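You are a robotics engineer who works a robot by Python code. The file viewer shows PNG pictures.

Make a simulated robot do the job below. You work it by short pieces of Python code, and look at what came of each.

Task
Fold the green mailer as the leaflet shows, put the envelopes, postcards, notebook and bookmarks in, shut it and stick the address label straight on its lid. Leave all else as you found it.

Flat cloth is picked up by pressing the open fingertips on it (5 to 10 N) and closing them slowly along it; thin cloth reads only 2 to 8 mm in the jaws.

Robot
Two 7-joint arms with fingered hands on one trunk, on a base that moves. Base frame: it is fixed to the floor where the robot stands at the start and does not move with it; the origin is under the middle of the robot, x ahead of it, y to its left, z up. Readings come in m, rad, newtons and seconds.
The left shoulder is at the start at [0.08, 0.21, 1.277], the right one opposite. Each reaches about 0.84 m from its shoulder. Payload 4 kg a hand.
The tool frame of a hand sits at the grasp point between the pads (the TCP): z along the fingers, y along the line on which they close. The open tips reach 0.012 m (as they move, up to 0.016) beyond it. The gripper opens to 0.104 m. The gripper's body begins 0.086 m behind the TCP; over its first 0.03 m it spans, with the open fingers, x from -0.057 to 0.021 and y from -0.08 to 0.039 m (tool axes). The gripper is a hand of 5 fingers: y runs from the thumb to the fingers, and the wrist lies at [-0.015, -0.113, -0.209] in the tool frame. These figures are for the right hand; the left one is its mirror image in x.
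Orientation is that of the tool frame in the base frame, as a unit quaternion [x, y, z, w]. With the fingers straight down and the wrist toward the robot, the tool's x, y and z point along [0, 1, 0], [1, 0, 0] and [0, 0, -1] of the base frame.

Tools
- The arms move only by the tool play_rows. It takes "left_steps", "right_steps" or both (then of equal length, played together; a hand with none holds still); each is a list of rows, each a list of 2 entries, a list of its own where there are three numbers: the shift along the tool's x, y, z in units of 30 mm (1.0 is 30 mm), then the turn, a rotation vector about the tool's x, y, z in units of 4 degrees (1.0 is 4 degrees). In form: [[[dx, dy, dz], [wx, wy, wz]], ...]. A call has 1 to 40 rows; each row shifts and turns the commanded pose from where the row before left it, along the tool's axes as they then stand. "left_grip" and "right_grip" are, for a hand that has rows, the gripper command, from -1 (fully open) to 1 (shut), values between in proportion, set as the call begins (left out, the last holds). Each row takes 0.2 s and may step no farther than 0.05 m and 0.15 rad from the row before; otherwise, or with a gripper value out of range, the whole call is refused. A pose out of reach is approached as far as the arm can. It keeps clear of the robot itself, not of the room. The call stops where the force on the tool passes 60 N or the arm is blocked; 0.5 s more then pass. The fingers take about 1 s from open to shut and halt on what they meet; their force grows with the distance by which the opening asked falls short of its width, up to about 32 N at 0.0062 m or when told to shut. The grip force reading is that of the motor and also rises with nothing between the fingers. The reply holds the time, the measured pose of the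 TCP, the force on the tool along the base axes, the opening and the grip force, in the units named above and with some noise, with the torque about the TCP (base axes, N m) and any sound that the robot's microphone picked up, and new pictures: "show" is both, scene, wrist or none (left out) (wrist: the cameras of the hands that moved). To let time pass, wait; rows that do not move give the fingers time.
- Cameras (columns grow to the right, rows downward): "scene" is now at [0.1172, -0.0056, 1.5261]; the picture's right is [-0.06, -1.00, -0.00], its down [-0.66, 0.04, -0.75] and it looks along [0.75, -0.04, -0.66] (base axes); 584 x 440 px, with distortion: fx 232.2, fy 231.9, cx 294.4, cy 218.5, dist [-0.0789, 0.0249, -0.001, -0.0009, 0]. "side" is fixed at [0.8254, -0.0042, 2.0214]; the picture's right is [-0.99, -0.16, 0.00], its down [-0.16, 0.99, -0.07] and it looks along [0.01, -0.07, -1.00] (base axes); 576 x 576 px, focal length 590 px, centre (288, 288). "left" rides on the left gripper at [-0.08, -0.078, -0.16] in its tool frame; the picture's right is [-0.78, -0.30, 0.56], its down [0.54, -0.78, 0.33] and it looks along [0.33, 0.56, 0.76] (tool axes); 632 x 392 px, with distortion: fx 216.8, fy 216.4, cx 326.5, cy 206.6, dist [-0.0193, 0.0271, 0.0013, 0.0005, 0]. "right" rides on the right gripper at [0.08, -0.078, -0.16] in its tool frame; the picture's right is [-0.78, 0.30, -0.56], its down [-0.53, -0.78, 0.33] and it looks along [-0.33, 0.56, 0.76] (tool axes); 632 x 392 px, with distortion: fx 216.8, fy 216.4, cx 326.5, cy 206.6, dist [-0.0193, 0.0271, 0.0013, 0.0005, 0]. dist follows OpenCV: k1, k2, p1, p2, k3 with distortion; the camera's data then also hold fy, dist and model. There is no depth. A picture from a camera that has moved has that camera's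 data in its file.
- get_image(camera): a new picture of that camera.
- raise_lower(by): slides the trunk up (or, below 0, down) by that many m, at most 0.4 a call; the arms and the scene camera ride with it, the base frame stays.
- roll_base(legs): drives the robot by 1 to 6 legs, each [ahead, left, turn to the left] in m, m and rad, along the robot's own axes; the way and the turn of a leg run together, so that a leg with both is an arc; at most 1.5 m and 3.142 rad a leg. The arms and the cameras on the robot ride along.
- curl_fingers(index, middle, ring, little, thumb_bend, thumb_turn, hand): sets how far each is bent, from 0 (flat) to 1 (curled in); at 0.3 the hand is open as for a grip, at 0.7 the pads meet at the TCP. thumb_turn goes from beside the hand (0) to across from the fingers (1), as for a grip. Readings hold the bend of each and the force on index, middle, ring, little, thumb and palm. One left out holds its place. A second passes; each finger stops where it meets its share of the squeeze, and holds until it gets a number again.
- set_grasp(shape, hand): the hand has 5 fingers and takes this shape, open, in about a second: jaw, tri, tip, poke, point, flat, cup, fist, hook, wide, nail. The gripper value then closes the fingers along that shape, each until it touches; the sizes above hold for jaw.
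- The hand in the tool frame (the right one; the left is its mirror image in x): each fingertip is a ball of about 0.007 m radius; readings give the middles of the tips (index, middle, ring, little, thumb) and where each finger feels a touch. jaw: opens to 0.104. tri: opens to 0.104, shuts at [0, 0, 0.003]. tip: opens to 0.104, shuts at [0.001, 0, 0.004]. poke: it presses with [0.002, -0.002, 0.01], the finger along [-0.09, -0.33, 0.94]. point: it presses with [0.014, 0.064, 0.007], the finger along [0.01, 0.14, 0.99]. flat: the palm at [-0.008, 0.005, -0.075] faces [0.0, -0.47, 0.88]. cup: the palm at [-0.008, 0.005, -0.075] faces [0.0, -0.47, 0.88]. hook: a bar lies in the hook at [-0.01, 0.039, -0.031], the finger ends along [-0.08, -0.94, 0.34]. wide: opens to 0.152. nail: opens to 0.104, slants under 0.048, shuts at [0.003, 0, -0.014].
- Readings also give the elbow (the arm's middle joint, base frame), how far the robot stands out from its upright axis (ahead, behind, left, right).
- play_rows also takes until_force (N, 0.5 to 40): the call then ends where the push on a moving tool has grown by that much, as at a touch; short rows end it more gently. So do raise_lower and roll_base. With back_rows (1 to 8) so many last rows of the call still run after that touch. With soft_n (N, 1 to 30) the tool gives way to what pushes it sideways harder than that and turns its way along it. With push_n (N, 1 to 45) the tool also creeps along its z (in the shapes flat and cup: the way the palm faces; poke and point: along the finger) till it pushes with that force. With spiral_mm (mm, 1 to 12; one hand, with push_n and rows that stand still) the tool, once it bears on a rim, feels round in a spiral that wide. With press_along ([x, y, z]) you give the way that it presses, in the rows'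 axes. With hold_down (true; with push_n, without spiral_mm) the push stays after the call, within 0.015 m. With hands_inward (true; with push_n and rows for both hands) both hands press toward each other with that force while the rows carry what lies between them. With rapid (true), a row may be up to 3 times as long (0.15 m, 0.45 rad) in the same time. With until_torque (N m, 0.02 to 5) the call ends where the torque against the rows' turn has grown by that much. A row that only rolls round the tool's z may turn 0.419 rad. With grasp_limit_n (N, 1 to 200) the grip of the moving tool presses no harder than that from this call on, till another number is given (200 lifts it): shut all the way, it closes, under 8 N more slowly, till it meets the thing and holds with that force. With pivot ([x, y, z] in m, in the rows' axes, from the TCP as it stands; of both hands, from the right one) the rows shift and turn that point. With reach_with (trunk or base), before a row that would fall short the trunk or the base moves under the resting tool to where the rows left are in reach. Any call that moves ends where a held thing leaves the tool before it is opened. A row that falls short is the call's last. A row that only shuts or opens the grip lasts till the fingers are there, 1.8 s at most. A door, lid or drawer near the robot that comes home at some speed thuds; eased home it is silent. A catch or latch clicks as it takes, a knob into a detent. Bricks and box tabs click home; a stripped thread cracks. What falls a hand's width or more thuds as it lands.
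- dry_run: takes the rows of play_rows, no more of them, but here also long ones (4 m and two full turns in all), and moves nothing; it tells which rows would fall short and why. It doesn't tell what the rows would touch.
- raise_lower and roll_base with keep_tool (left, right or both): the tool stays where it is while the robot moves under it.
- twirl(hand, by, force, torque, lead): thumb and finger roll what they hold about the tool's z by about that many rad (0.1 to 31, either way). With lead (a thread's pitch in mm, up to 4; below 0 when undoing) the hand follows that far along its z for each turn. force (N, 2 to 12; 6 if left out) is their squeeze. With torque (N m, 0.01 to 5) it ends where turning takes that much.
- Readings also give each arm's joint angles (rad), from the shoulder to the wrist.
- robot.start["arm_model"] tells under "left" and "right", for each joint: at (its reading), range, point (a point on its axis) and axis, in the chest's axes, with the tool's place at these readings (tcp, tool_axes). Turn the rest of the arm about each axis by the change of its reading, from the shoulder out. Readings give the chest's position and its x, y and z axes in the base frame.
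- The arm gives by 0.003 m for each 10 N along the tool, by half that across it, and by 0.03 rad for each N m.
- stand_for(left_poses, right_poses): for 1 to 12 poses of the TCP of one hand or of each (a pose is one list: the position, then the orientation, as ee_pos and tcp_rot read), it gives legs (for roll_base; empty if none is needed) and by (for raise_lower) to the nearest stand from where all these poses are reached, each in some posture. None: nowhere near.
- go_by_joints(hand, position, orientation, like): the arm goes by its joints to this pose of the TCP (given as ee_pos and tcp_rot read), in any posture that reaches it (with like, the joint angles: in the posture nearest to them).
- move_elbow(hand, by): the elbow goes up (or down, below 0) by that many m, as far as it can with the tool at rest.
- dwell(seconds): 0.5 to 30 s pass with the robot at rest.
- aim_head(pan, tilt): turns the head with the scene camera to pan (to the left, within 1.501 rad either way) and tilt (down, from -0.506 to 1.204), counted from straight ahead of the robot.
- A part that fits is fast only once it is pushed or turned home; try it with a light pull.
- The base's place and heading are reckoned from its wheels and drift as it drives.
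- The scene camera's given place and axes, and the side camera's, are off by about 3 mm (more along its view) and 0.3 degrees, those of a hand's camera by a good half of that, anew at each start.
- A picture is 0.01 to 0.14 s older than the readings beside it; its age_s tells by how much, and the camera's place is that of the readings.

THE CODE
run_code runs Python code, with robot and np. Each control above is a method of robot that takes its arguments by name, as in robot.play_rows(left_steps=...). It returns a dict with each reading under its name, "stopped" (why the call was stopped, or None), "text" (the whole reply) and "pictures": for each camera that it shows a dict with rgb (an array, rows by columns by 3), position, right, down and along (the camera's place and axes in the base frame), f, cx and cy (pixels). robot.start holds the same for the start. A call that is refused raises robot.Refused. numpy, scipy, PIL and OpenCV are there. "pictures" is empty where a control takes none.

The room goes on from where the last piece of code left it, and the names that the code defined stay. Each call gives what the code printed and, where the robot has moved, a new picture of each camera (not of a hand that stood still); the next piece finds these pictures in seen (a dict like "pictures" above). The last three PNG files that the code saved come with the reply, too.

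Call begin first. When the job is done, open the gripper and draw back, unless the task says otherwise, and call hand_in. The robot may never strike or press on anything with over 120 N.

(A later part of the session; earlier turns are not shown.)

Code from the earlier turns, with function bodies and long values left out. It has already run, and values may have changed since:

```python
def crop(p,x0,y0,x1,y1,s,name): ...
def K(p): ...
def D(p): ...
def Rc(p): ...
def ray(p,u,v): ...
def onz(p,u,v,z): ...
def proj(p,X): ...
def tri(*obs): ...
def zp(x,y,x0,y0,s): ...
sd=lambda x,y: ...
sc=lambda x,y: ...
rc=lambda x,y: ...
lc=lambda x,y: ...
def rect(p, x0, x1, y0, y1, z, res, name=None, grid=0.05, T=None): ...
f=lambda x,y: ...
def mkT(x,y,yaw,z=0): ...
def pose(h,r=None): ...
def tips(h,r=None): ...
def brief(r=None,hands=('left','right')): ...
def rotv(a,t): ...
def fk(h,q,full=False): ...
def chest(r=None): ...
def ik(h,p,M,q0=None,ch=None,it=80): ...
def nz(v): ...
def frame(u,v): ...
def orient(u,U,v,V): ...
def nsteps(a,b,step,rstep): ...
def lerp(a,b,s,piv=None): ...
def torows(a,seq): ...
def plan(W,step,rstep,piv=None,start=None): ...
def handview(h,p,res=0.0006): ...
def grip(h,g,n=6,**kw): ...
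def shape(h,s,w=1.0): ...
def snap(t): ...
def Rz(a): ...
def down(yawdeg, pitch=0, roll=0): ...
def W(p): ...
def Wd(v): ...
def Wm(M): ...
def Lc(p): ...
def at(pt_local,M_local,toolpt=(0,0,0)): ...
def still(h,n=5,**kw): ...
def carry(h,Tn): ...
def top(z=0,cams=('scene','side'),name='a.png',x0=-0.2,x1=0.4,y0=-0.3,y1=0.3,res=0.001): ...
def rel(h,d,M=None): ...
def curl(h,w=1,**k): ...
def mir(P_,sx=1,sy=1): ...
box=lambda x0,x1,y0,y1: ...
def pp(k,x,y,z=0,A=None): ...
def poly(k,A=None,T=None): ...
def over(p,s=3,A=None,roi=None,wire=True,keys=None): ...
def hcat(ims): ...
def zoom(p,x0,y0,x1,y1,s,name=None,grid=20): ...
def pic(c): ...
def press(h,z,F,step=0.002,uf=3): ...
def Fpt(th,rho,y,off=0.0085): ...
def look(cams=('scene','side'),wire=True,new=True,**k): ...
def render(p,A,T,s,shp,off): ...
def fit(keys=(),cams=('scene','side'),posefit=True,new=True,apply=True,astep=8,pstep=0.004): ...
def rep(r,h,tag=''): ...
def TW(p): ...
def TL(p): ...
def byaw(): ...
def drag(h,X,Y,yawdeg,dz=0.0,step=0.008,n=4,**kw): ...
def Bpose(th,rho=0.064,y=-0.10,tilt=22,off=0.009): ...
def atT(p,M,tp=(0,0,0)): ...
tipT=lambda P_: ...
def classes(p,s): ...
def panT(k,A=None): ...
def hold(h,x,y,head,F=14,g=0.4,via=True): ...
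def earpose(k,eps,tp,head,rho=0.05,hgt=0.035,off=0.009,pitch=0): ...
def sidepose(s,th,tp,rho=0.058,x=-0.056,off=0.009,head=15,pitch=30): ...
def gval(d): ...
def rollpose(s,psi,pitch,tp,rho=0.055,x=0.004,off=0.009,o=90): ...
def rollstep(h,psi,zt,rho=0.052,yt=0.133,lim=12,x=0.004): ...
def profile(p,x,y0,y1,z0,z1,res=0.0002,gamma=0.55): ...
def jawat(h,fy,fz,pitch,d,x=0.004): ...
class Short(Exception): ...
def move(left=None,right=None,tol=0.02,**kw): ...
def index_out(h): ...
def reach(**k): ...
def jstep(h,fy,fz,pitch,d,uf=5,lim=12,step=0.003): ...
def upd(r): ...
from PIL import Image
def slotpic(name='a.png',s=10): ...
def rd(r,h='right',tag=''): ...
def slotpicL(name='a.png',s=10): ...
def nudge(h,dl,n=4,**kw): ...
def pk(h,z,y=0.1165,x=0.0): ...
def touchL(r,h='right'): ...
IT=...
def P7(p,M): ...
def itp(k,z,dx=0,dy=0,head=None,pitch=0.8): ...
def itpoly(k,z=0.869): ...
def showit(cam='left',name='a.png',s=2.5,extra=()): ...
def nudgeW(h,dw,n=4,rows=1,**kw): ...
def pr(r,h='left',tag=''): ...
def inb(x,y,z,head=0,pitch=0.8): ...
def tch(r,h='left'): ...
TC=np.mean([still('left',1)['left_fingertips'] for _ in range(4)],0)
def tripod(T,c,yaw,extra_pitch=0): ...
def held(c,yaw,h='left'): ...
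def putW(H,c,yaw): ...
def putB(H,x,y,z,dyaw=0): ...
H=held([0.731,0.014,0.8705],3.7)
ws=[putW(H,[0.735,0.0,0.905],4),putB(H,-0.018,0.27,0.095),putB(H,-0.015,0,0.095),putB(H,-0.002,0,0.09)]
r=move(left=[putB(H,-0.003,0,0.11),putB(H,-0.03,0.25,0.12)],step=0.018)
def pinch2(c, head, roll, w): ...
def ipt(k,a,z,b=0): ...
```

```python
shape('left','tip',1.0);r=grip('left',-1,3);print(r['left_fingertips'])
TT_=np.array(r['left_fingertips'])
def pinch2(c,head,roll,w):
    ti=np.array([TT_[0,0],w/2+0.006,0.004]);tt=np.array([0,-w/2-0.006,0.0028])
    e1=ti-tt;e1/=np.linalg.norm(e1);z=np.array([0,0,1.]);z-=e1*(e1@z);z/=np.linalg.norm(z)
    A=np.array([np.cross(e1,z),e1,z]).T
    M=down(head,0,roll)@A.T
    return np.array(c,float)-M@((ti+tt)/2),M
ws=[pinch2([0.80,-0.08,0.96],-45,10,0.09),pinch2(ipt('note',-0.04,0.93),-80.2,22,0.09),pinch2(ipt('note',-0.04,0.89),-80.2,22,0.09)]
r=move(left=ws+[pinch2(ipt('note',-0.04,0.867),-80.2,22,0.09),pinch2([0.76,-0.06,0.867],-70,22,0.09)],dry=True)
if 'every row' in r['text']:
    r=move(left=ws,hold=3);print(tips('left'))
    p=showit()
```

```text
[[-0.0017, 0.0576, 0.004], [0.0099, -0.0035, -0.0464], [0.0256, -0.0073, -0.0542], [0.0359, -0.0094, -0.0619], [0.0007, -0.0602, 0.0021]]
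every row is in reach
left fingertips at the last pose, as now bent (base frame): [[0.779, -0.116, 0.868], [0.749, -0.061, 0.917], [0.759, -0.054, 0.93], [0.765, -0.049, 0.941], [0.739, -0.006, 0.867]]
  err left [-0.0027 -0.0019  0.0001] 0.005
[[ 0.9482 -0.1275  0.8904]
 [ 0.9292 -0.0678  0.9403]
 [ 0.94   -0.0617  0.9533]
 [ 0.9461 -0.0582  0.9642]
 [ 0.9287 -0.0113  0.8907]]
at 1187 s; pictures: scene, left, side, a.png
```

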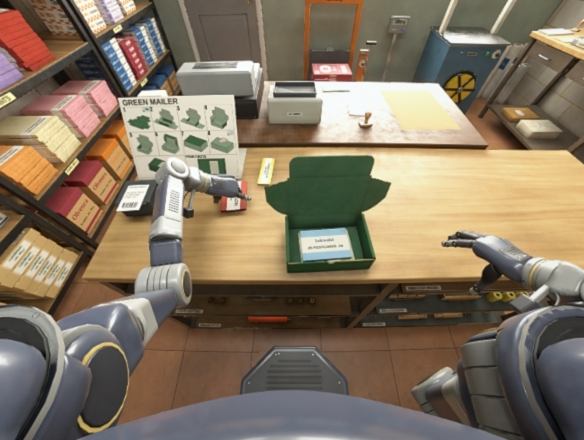

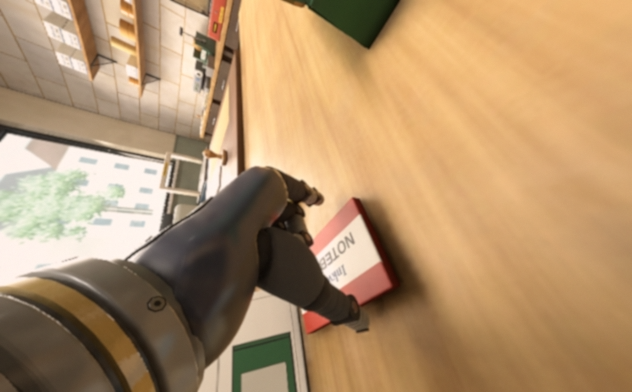

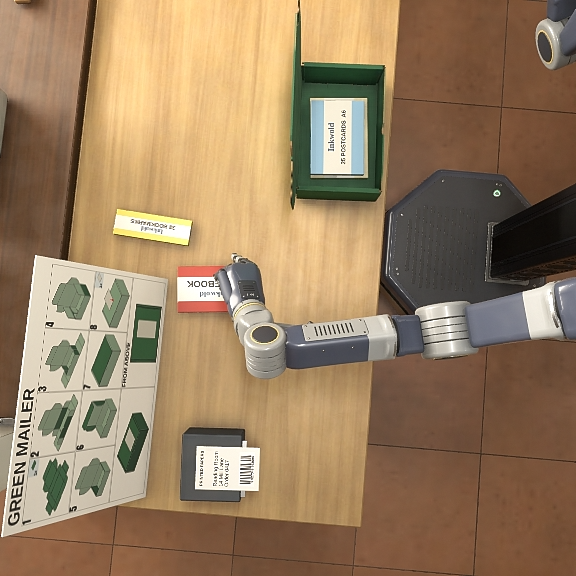

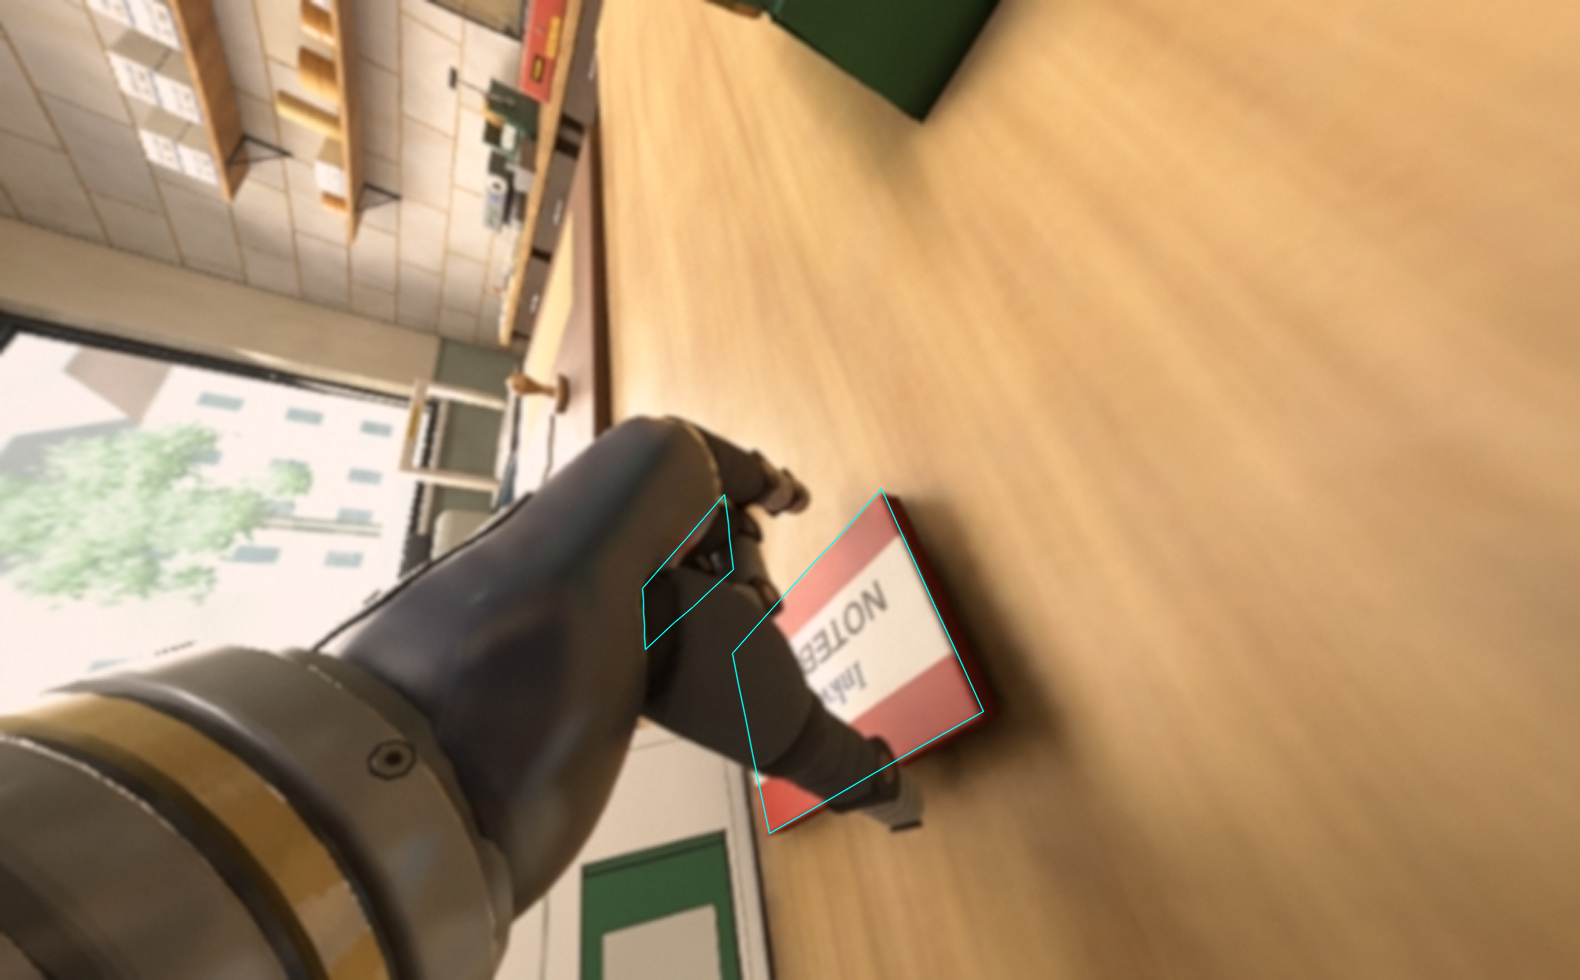

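```python
c=ipt('note',-0.04,0.866)
r=move(left=pinch2(c+[0,0,0.009],-80.2,22,0.09),step=0.005,hold=2)
r=move(left=pinch2(c,-80.2,22,0.09),step=0.002,until_force=2.5,hold=2);pr(r)
r=nudgeW('left',[0,0,0.0008],n=8,left_grip=1.0,grasp_limit_n=5);pr(r);print(tch(r))
p,M=pose('left');tp_=np.array(r['left_fingertips'])[[0,4]].mean(0);cz=(p+M@tp_)[2]
def dr(x,y,dy): 
    Mn=Rz(dy)@M;return np.array([x,y,cz])-Mn@tp_,Mn
r=move(left=[dr(0.88,-0.075,0),dr(0.80,-0.07,10)],piv={'left':tp_},step=0.012,hold=1);pr(r)
if not r['stopped']:
    r=move(left=[dr(0.78,-0.06,45),dr(0.765,-0.05,84)],piv={'left':tp_},step=0.012,rstep=0.08,hold=2);pr(r)
r=still('left',5,left_grip=-1)
r=move(left=rel('left',[0,0,0.05]))
shape('left','wide',0.5);r=grip('left',1-2*0.09/0.152,5)
r=still('left',3);TC2=np.mean([still('left',1)['left_fingertips'] for _ in range(4)],0);print(TC2)
r=grip('left',1-2*0.103/0.152,4)
r=curl('left',w=0.5,index=0.25,little=0.15);print(r['left_fingertips'])
r=move(left=tripod(TC2,[0.76,0.0,0.93],4),hold=3)
P={c:pic(c) for c in ('side','left')}
Image.fromarray(hcat([rect(P[c],0.66,0.88,-0.12,0.12,0.869,0.0004,grid=0.02) for c in P])).save('b.png')
```

```text
err left [ 0.0028 -0.0015 -0.0009] 0.005
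 None w 0.1019 ff [0.1, 0.0, 0.0, 0.0, 0.8, 0.1] F [-0.13, 0.3, 0.67] tcp [ 0.9406 -0.0689  0.8686] tipz [0.8651 0.9153 0.866 ]
 None w 0.0929 ff [5.4, 0.0, 0.0, 0.1, 5.4, 0.1] F [0.04, 0.14, 2.09] tcp [ 0.9395 -0.0681  0.8703] tipz [0.8666 0.9255 0.8669]
left_touch: [[-0.001, 0.0431, 0.0], -, -, -, [-0.0002, -0.0494, 0.0009]]
 None w 0.0929 ff [4.7, 0.1, 0.1, 0.1, 5.0, 0.1] F None tcp [ 0.7998 -0.0728  0.8721] tipz [0.8685 0.9273 0.8688]
 None w 0.0878 ff [3.8, 0.0, 0.1, 0.0, 6.9, 0.1] F [0.25, 0.95, 1.83] tcp [ 0.7666 -0.0514  0.871 ] tipz [0.8665 0.9261 0.8673]
[[-0.0054  0.0525  0.004 ]
 [ 0.0105  0.0523  0.0045]
 [ 0.0267  0.0531 -0.0005]
 [ 0.0423  0.0521 -0.0162]
 [-0.0011 -0.0519  0.0027]]
[[-0.006, 0.0566, 0.0027], [0.0114, 0.058, 0.0033], [0.0271, 0.0592, 0.0002], [0.0454, 0.0549, -0.0178], [0.0005, -0.0589, 0.0017]]
  err left [-0.0006 -0.0032 -0.0003] 0.008
at 1221 s; pictures: scene, left, side, b.png
```

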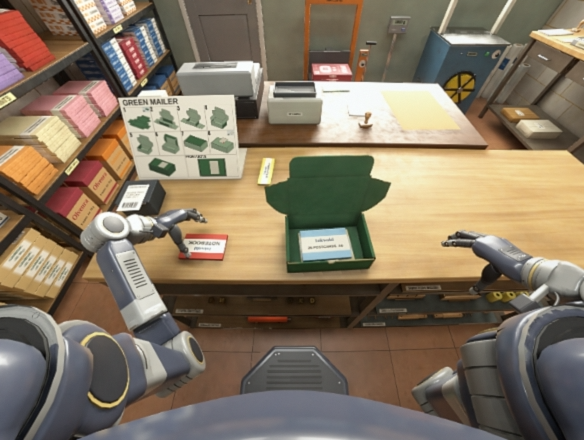

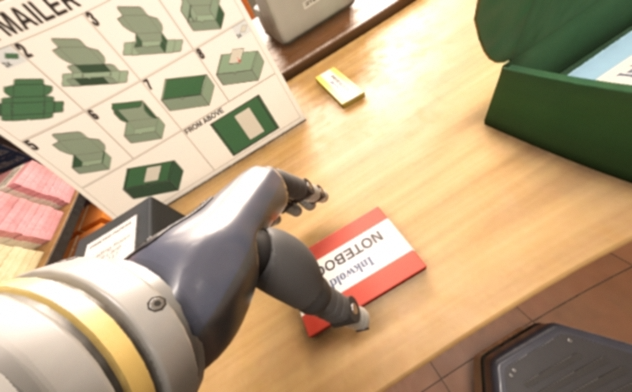

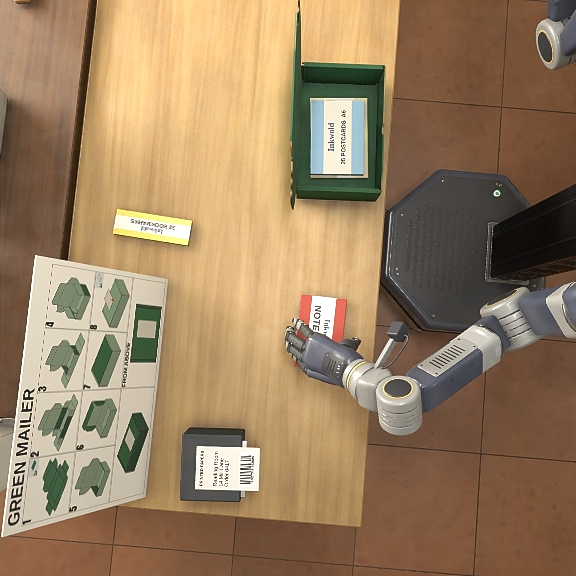

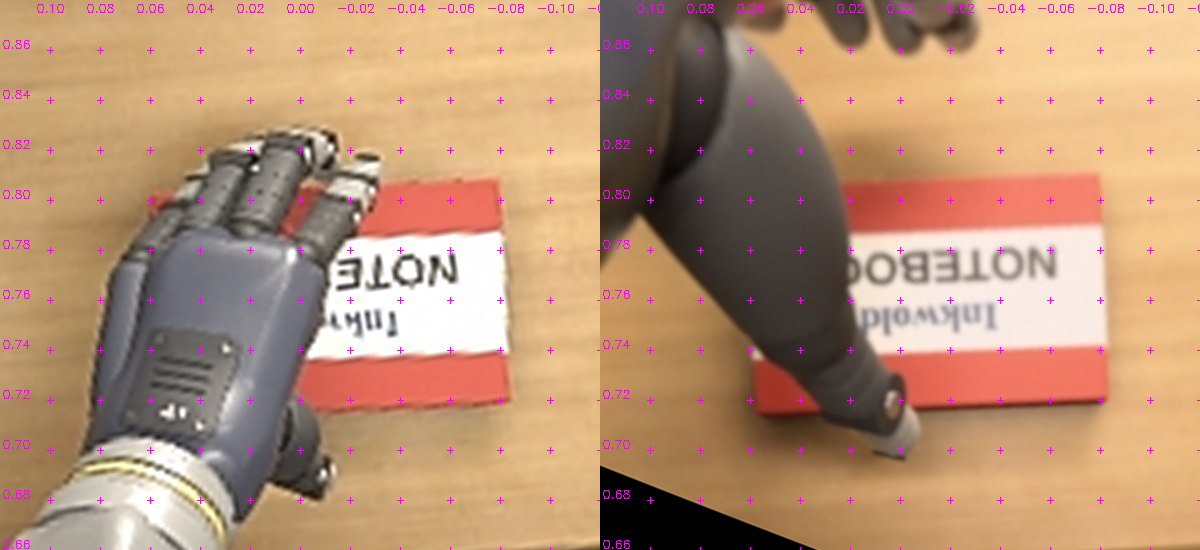

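```python
c0=[0.7625,-0.0115];yw=2.2
r=curl('left',w=0.5,index=0.2);print(r['left_fingertips'])
r=move(left=tripod(TC2,c0+[0.878],yw),step=0.008,hold=3);print(tips('left'))
r=move(left=tripod(TC2,c0+[0.8645],yw),step=0.002,until_force=2.5,hold=3,grasp_limit_n=9);pr(r);print(tips('left'))
r=curl('left',w=1.0,middle=0.7,ring=0.7,thumb_bend=0.7);pr(r);print(tch(r),r['left_fingertips'],r['left_bend']);print(tips('left'))
z0=pose('left')[0][2]
r=nudgeW('left',[0,0,0.013],n=3,rows=3);pr(r);print(tch(r))
p0=pic('left')
if not r['stopped']:
    for i in range(1):
        r=still('left',12);pr(r,tag=str(r['t']));print(tch(r))
p1=pic('left');zb=0.860+pose('left')[0][2]-z0
Image.fromarray(hcat([zoom(p0,250,120,500,380,3),zoom(p1,250,120,500,380,3)])).save('a.png')
P={c:pic(c) for c in ('side','left')}
Image.fromarray(hcat([rect(P[c],0.66,0.88,-0.12,0.12,zb+0.009,0.0004,grid=0.02) for c in P])).save('b.png');print(zb)
```

```text
[[-0.0066, 0.0522, 0.0056], [0.0114, 0.058, 0.0033], [0.0271, 0.0592, 0.0002], [0.0424, 0.0478, -0.0142], [0.0005, -0.0589, 0.0017]]
[[ 0.8116 -0.0327  0.8826]
 [ 0.8194 -0.0158  0.8788]
 [ 0.823  -0.0002  0.8772]
 [ 0.8199  0.022   0.8879]
 [ 0.7022 -0.0084  0.8784]]
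STOP stopped in row 5 (left hand): the force on the tool changed by as much as was asked; the commanded pose now lies on the row's line, as far along as the tool got
  err left [0.0003 0.0004 0.0072] 0.005
 stopped in row 5 (left hand): the force on the tool changed by as much as was asked; the commanded pose now lies on the row's line, as far along as the tool got w 0.0948 ff [1.8, 0.0, 0.0, 0.0, 0.0, 0.0] F None tcp [ 0.7611 -0.0186  0.8765] tipz [0.8763 0.8731 0.8716]
[[ 0.809  -0.0329  0.8763]
 [ 0.8202 -0.017   0.8731]
 [ 0.8237 -0.0014  0.8715]
 [ 0.8182  0.0205  0.8821]
 [ 0.703  -0.0104  0.8716]]
 None w 0.0833 ff [1.0, 2.3, 3.2, 0.1, 5.8, 0.0] F [-0.42, -0.91, 2.44] tcp [ 0.7612 -0.018   0.878 ] tipz [0.8777 0.8713 0.872 ]
left_touch: [[-0.0038, 0.05, 0.0117], [0.0134, 0.0473, 0.0064], [0.0325, 0.044, 0.0015], -, [0.0003, -0.0418, 0.0039]] [[-0.0062, 0.0514, 0.0052], [0.015, 0.0528, 0.0055], [0.0328, 0.0487, 0.0017], [0.0462, 0.0557, -0.0182], [-0.0009, -0.0468, 0.0038]] [0.34, 0.34, 0.38, 0.32, 0.36, 0.98]
[[ 0.8111 -0.0326  0.8777]
 [ 0.8157 -0.0129  0.8713]
 [ 0.8143  0.0056  0.8695]
 [ 0.823   0.0233  0.8849]
 [ 0.7148 -0.0134  0.872 ]]
 None w 0.0819 ff [0.1, 2.5, 3.2, 0.1, 5.6, 0.1] F [0.14, 0.04, -0.88] tcp [ 0.7598 -0.0172  0.8889] tipz [0.8887 0.8817 0.8838]
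left_touch: [-, [0.0147, 0.0467, 0.006], [0.0329, 0.0437, 0.0023], -, [-0.0003, -0.0409, 0.0051]]
1235.7 None w 0.0825 ff [0.1, 2.6, 3.2, 0.0, 5.8, 0.1] F [0.13, -0.11, -1.02] tcp [ 0.7597 -0.0173  0.8887] tipz [0.8885 0.8815 0.8836]
left_touch: [-, [0.0149, 0.0472, 0.0053], [0.0331, 0.043, 0.0022], -, [0.0, -0.0409, 0.0048]]
0.8706999999999999
at 1237 s; pictures: scene, left, side, a.png, b.png
```

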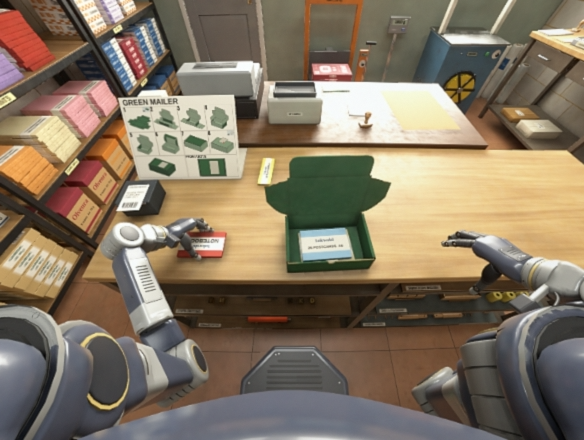

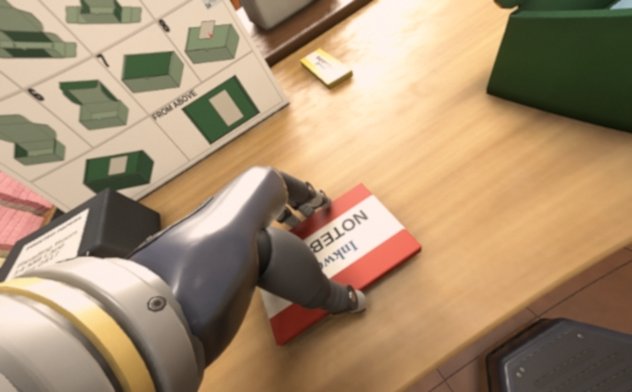

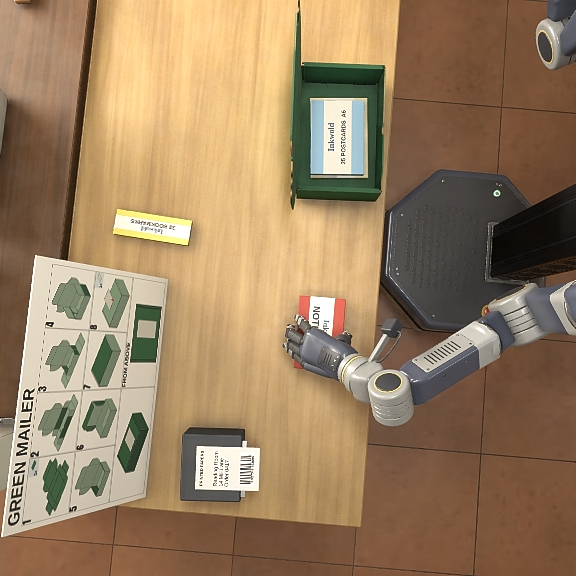

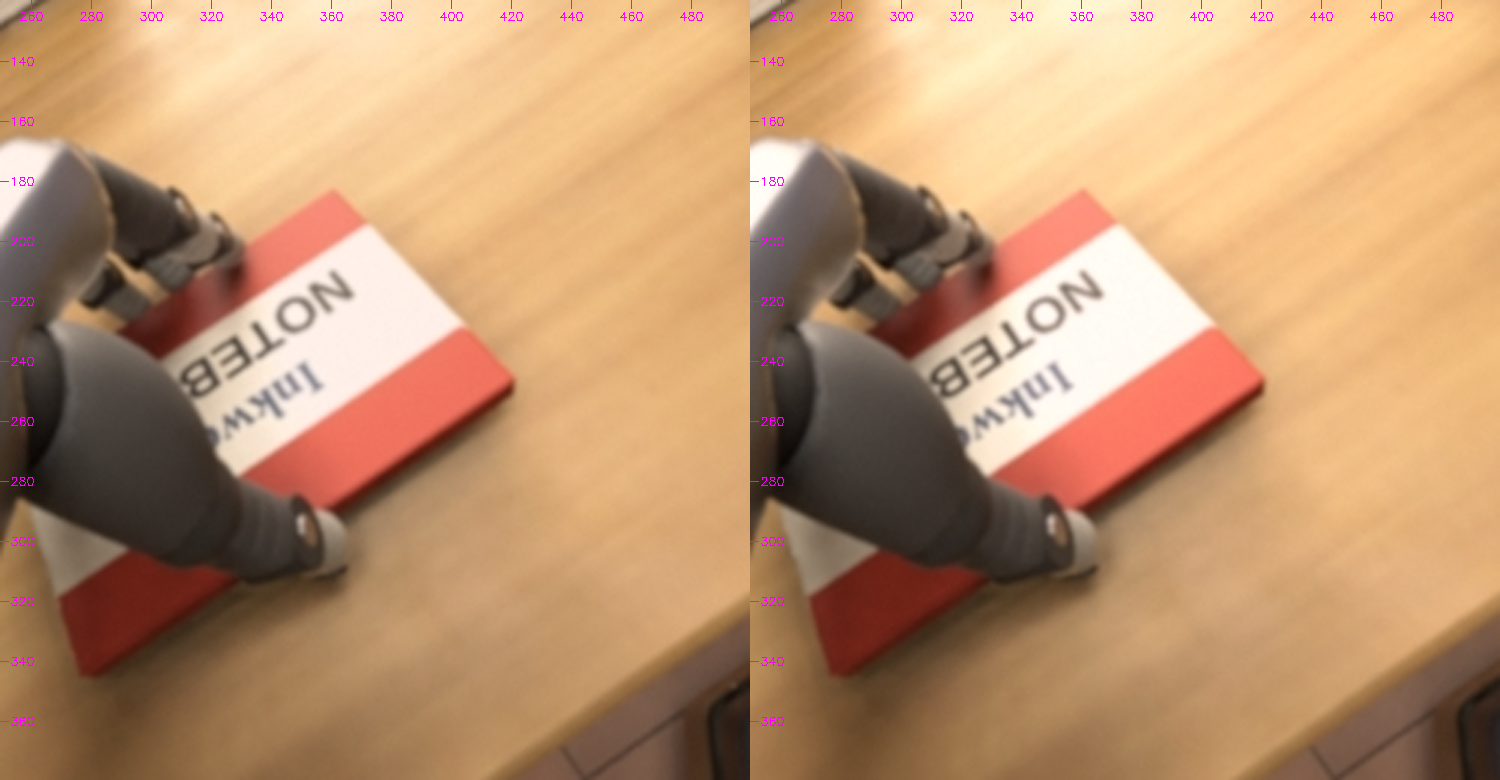

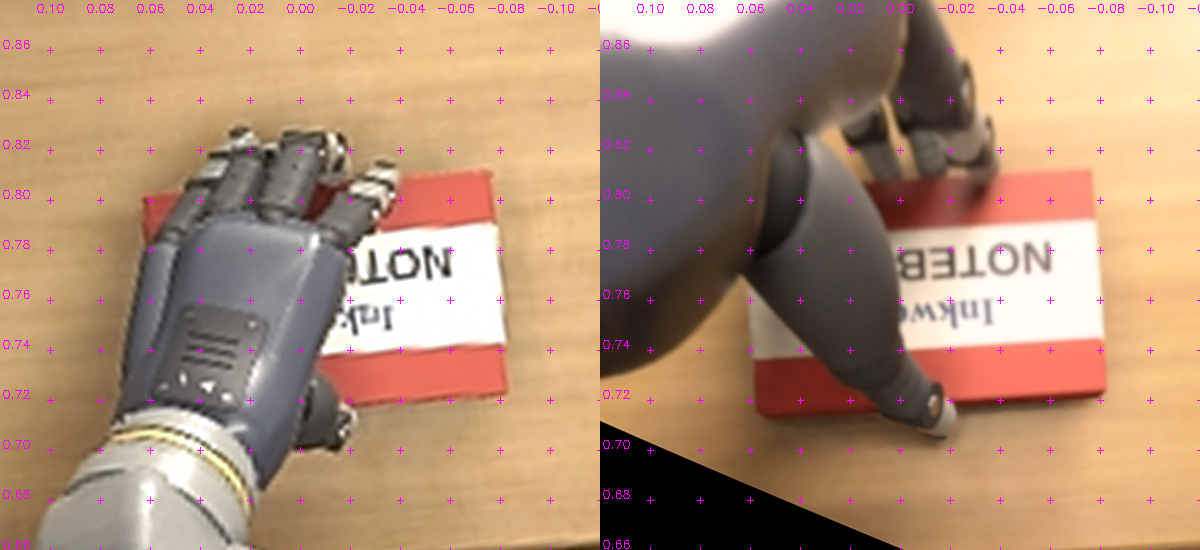

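```python
r=nudgeW('left',[0,0,-0.011],n=3,rows=4,until_force=2.5);pr(r)
r=still('left',6,left_grip=1-2*0.103/0.152);print(r['left_fingertips'])
r=move(left=tripod(TC2,[0.764,-0.009,0.885],4.0),step=0.008,hold=2)
r=curl('left',w=0.5,index=0.1,little=0.1);print(r['left_fingertips'],r['left_bend'])
if r['left_fingertips'][0][1]>0.074:
    r=curl('left',w=0.5,index=0.22);print(r['left_fingertips'],r['left_bend'])
P={c:pic(c) for c in ('side','left')}
Image.fromarray(hcat([rect(P[c],0.66,0.88,-0.12,0.12,0.870,0.0004,grid=0.02) for c in P])).save('b.png');print(tips('left'))
```

```text
None w 0.0837 ff [0.1, 2.5, 3.2, 0.0, 5.8, 0.1] F [0.07, 0.04, -0.69] tcp [ 0.7617 -0.0177  0.8778] tipz [0.8777 0.8706 0.8727]
[[-0.0064, 0.0586, 0.0027], [0.0111, 0.058, 0.0042], [0.0274, 0.059, -0.0005], [0.0426, 0.0566, -0.0193], [-0.0001, -0.0588, 0.0019]]
[[-0.0077, 0.07, -0.0024], [0.0112, 0.0586, 0.0038], [0.0268, 0.0587, 0.0009], [0.05, 0.0709, -0.0302], [-0.0005, -0.0602, 0.0016]] [0.22, 0.3, 0.31, 0.1, 0.26, 0.97]
[[ 0.8307 -0.0308  0.8978]
 [ 0.8218 -0.0135  0.8858]
 [ 0.8237  0.0021  0.8839]
 [ 0.8382  0.0321  0.9074]
 [ 0.7024 -0.0108  0.8854]]
at 1245 s; pictures: scene, left, side, b.png
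```

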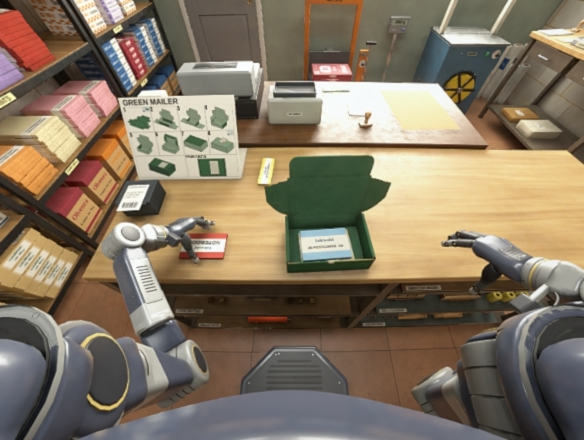

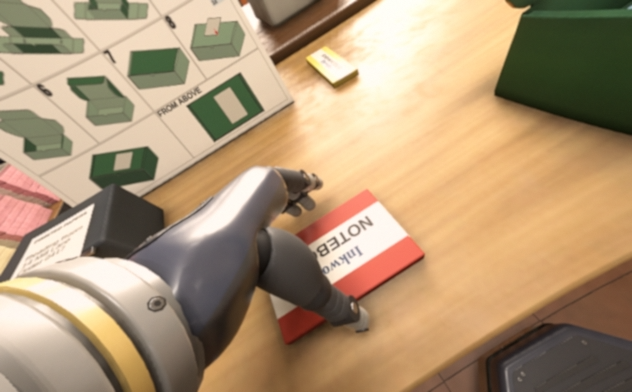

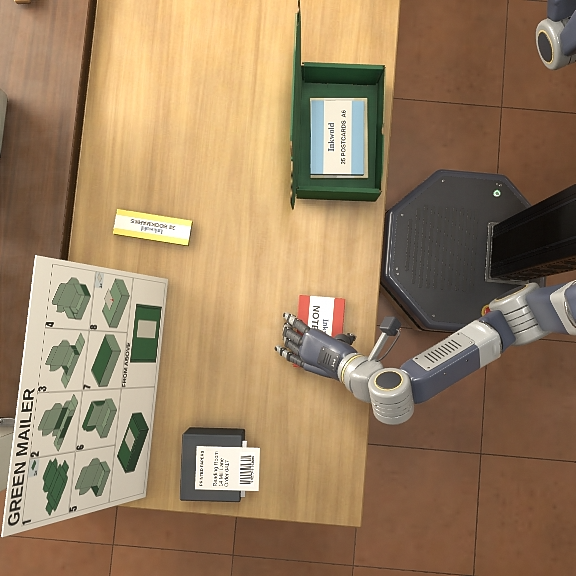

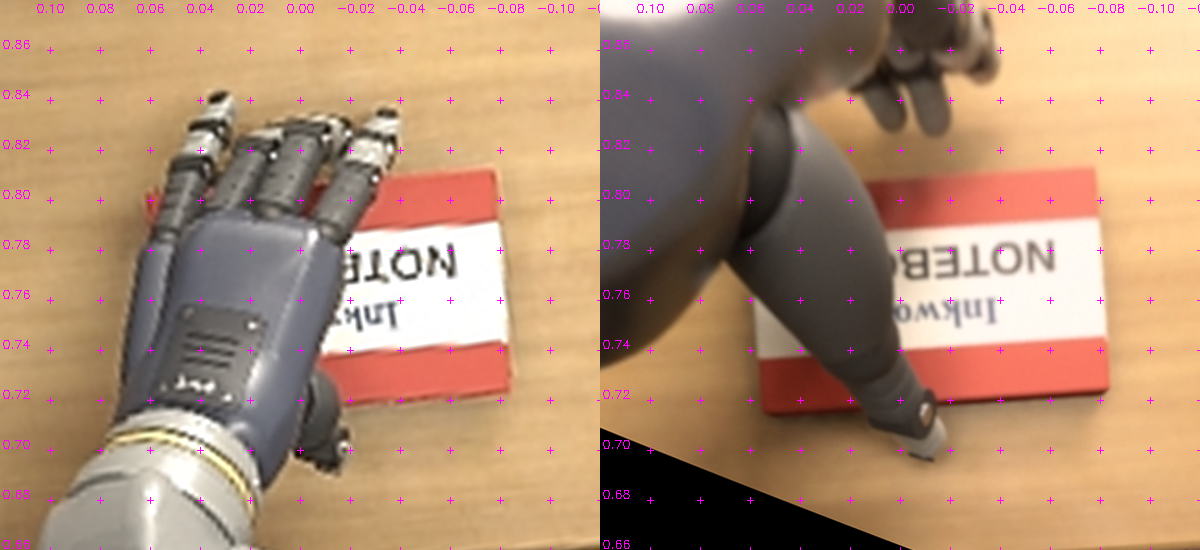

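```python
c0=[0.7645,-0.011];yw=3.8
r=move(left=tripod(TC2,c0+[0.8645],yw),step=0.002,until_force=2.5,hold=3,grasp_limit_n=9);pr(r);print(tips('left'))
r=curl('left',w=1.0,middle=0.7,ring=0.7,thumb_bend=0.7,little=0.27);pr(r);print(tch(r),r['left_fingertips'],r['left_bend']);print(tips('left'))
z0=pose('left')[0][2]
r=nudgeW('left',[0,0,0.013],n=3,rows=3);pr(r);print(tch(r))
p0=pic('left')
if not r['stopped']:
    r=still('left',10);pr(r,tag=str(r['t']));print(tch(r))
p1=pic('left');zb=0.860+pose('left')[0][2]-z0
Image.fromarray(hcat([zoom(p0,250,120,500,380,3),zoom(p1,250,120,500,380,3)])).save('a.png')
P={c:pic(c) for c in ('side','left')}
Image.fromarray(hcat([rect(P[c],0.66,0.88,-0.12,0.12,zb+0.010,0.0004,grid=0.02) for c in P])).save('b.png');print(zb,tips('left'))
```

```text
STOP stopped in row 13 (left hand): the force on the tool changed by as much as was asked; the commanded pose now lies on the row's line, as far along as the tool got
  err left [-0.0012  0.0007  0.0029] 0.004
 stopped in row 13 (left hand): the force on the tool changed by as much as was asked; the commanded pose now lies on the row's line, as far along as the tool got w 0.123 ff [0.0, 1.1, 0.2, 0.1, 0.1, 0.0] F [-0.3, 0.26, 2.41] tcp [ 0.7618 -0.0178  0.8722] tipz [0.8855 0.8683 0.8677]
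[[ 0.8372 -0.0331  0.8855]
 [ 0.8214 -0.0149  0.8683]
 [ 0.8233  0.0008  0.8665]
 [ 0.8378  0.0306  0.89  ]
 [ 0.702  -0.012   0.8677]]
 None w 0.1129 ff [0.0, 3.8, 1.3, 0.0, 7.0, 0.1] F [-1.51, -0.18, 6.57] tcp [ 0.762  -0.0183  0.8749] tipz [0.8909 0.8694 0.8678]
left_touch: [-, [0.0129, 0.0516, 0.0058], [0.0333, 0.0564, 0.0069], -, [0.0017, -0.043, 0.0052]] [[-0.0086, 0.0813, -0.0098], [0.0139, 0.056, 0.0045], [0.0287, 0.0544, 0.0011], [0.0439, 0.06, -0.0209], [-0.0003, -0.0446, 0.0052]] [0.12, 0.32, 0.34, 0.26, 0.32, 0.98]
[[ 0.8415 -0.0324  0.8909]
 [ 0.8193 -0.0126  0.8694]
 [ 0.8195  0.0026  0.8682]
 [ 0.8265  0.023   0.885 ]
 [ 0.7178 -0.0153  0.8678]]
 None w 0.1089 ff [0.0, 3.5, 1.5, 0.1, 4.9, 0.0] F [-0.06, -0.35, -0.88] tcp [ 0.7627 -0.0181  0.8848] tipz [0.8976 0.8791 0.8778]
left_touch: [-, [0.0124, 0.0513, 0.0057], [0.0288, 0.0483, 0.0008], -, [0.0006, -0.0379, 0.0024]]
1256.2 None w 0.1089 ff [0.0, 3.5, 1.4, 0.1, 4.9, 0.0] F [-0.09, 0.01, -1.11] tcp [ 0.7626 -0.0182  0.8847] tipz [0.8975 0.879  0.8777]
left_touch: [-, [0.0135, 0.0509, 0.0052], [0.0288, 0.0478, 0.0012], -, [0.0011, -0.0383, 0.0019]]
0.8697999999999999 [[ 0.8386 -0.0326  0.8975]
 [ 0.8199 -0.0126  0.879 ]
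 [ 0.8189  0.0043  0.8777]
 [ 0.8272  0.023   0.8945]
 [ 0.7184 -0.0151  0.8777]]
at 1257 s; pictures: scene, left, side, a.png, b.png
```

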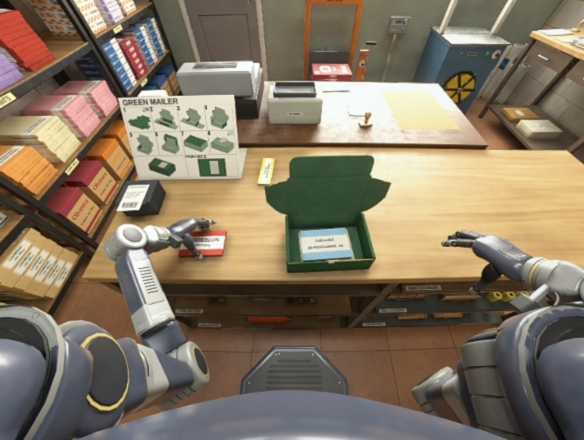

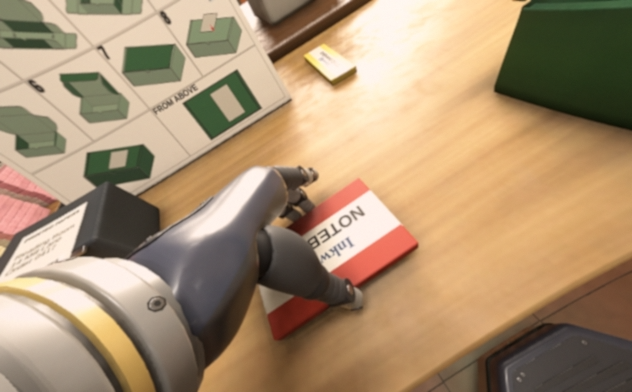

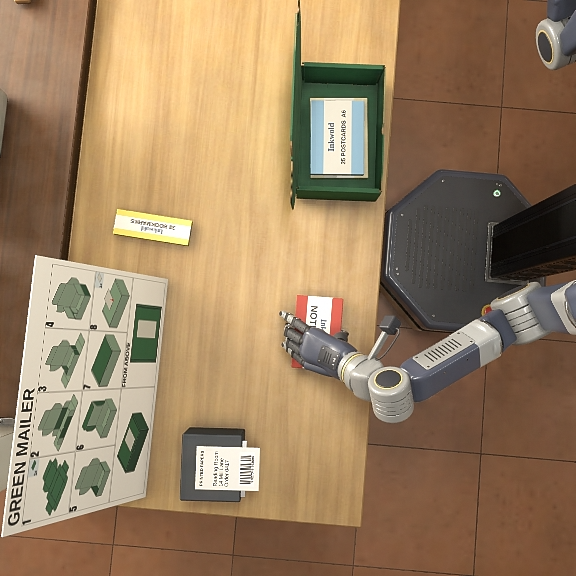

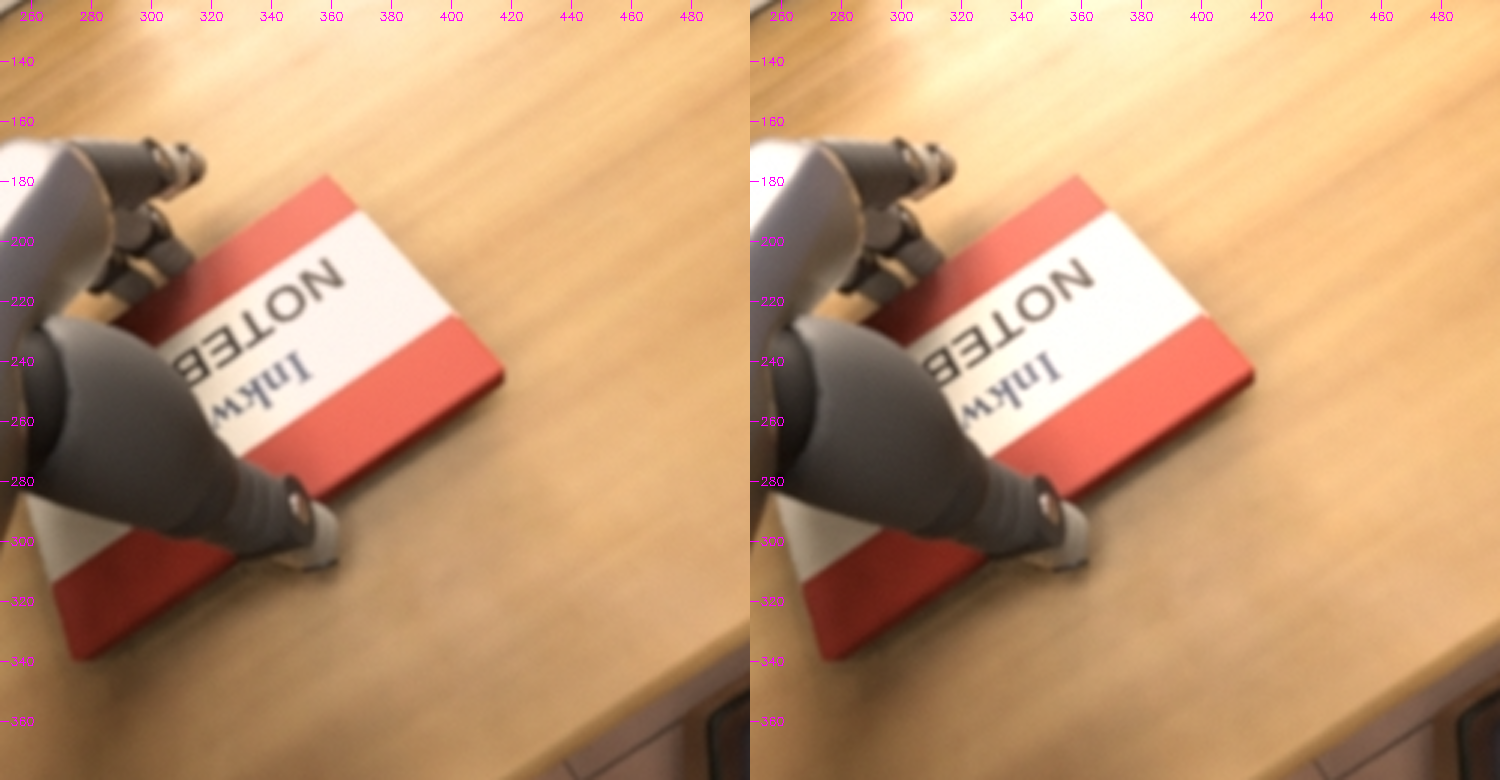

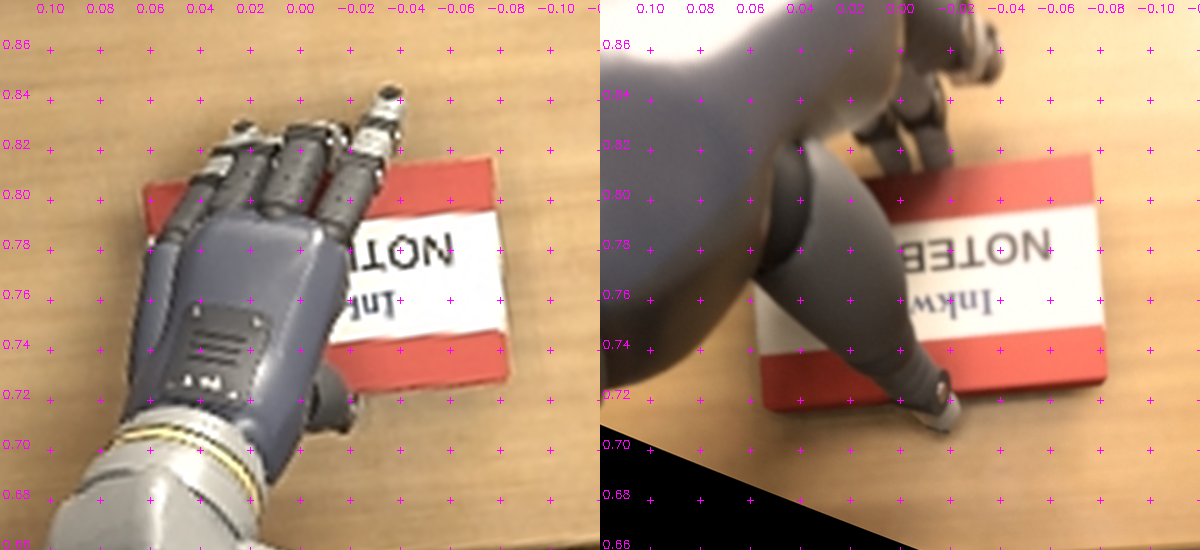

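```python
H=held([0.7685,-0.0095,0.870],4.6)
ws=[putW(H,[0.76,-0.02,0.905],5),putB(H,-0.02,0.27,0.095),putB(H,-0.017,0,0.095),putB(H,-0.006,0,0.088)]
r=move(left=ws+[putB(H,-0.006,0,0.024)],dry=True)
if 'every row' in r['text']:
    r=move(left=ws,step=0.016);pr(r);print(tch(r))
    if not r['stopped']:
        r=move(left=putB(H,-0.006,0,0.036),step=0.005,until_force=3,hold=2);pr(r);print(tch(r))
    if not r['stopped']:
        r=move(left=putB(H,-0.005,0,0.021),step=0.002,until_force=2.5,hold=2);pr(r);print(Lc(tips('left')))
look(('scene','side','left','right'),wire=False)
```

```text
every row is in reach
left fingertips at the last pose, as now bent (base frame): [[0.855, -0.419, 0.915], [0.835, -0.4, 0.894], [0.833, -0.383, 0.893], [0.84, -0.363, 0.91], [0.733, -0.406, 0.893]]
 None w 0.1109 ff [0.0, 3.4, 1.5, 0.1, 4.9, 0.0] F None tcp [ 0.7765 -0.4076  0.9632] tipz [0.9785 0.9577 0.9562]
left_touch: [-, [0.0123, 0.051, 0.0057], [0.0286, 0.0478, 0.0006], -, [0.0001, -0.0381, 0.0019]]
 None w 0.1109 ff [0.0, 3.4, 1.6, 0.0, 4.8, 0.0] F [0.07, 0.02, -1.4] tcp [ 0.7792 -0.4073  0.9147] tipz [0.9297 0.9091 0.9078]
left_touch: [-, [0.0128, 0.0516, 0.0052], [0.0295, 0.0483, 0.0013], -, [0.0006, -0.0379, 0.0014]]
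STOP stopped in row 8 (left hand): the force on the tool changed by as much as was asked; the commanded pose now lies on the row's line, as far along as the tool got
  err left [0.001  0.0007 0.0045] 0.003
 stopped in row 8 (left hand): the force on the tool changed by as much as was asked; the commanded pose now lies on the row's line, as far along as the tool got w 0.111 ff [0.0, 3.3, 1.6, 0.0, 4.9, 0.0] F None tcp [ 0.7801 -0.4065  0.9022] tipz [0.9173 0.8959 0.8952]
[[ 0.0673 -0.0285  0.0553]
 [ 0.0474 -0.0071  0.0339]
 [ 0.0473  0.0104  0.0334]
 [ 0.0571  0.0283  0.0502]
 [-0.0536 -0.0007  0.0332]]
at 1272 s; pictures: scene, left, side, a.png, b.png
```

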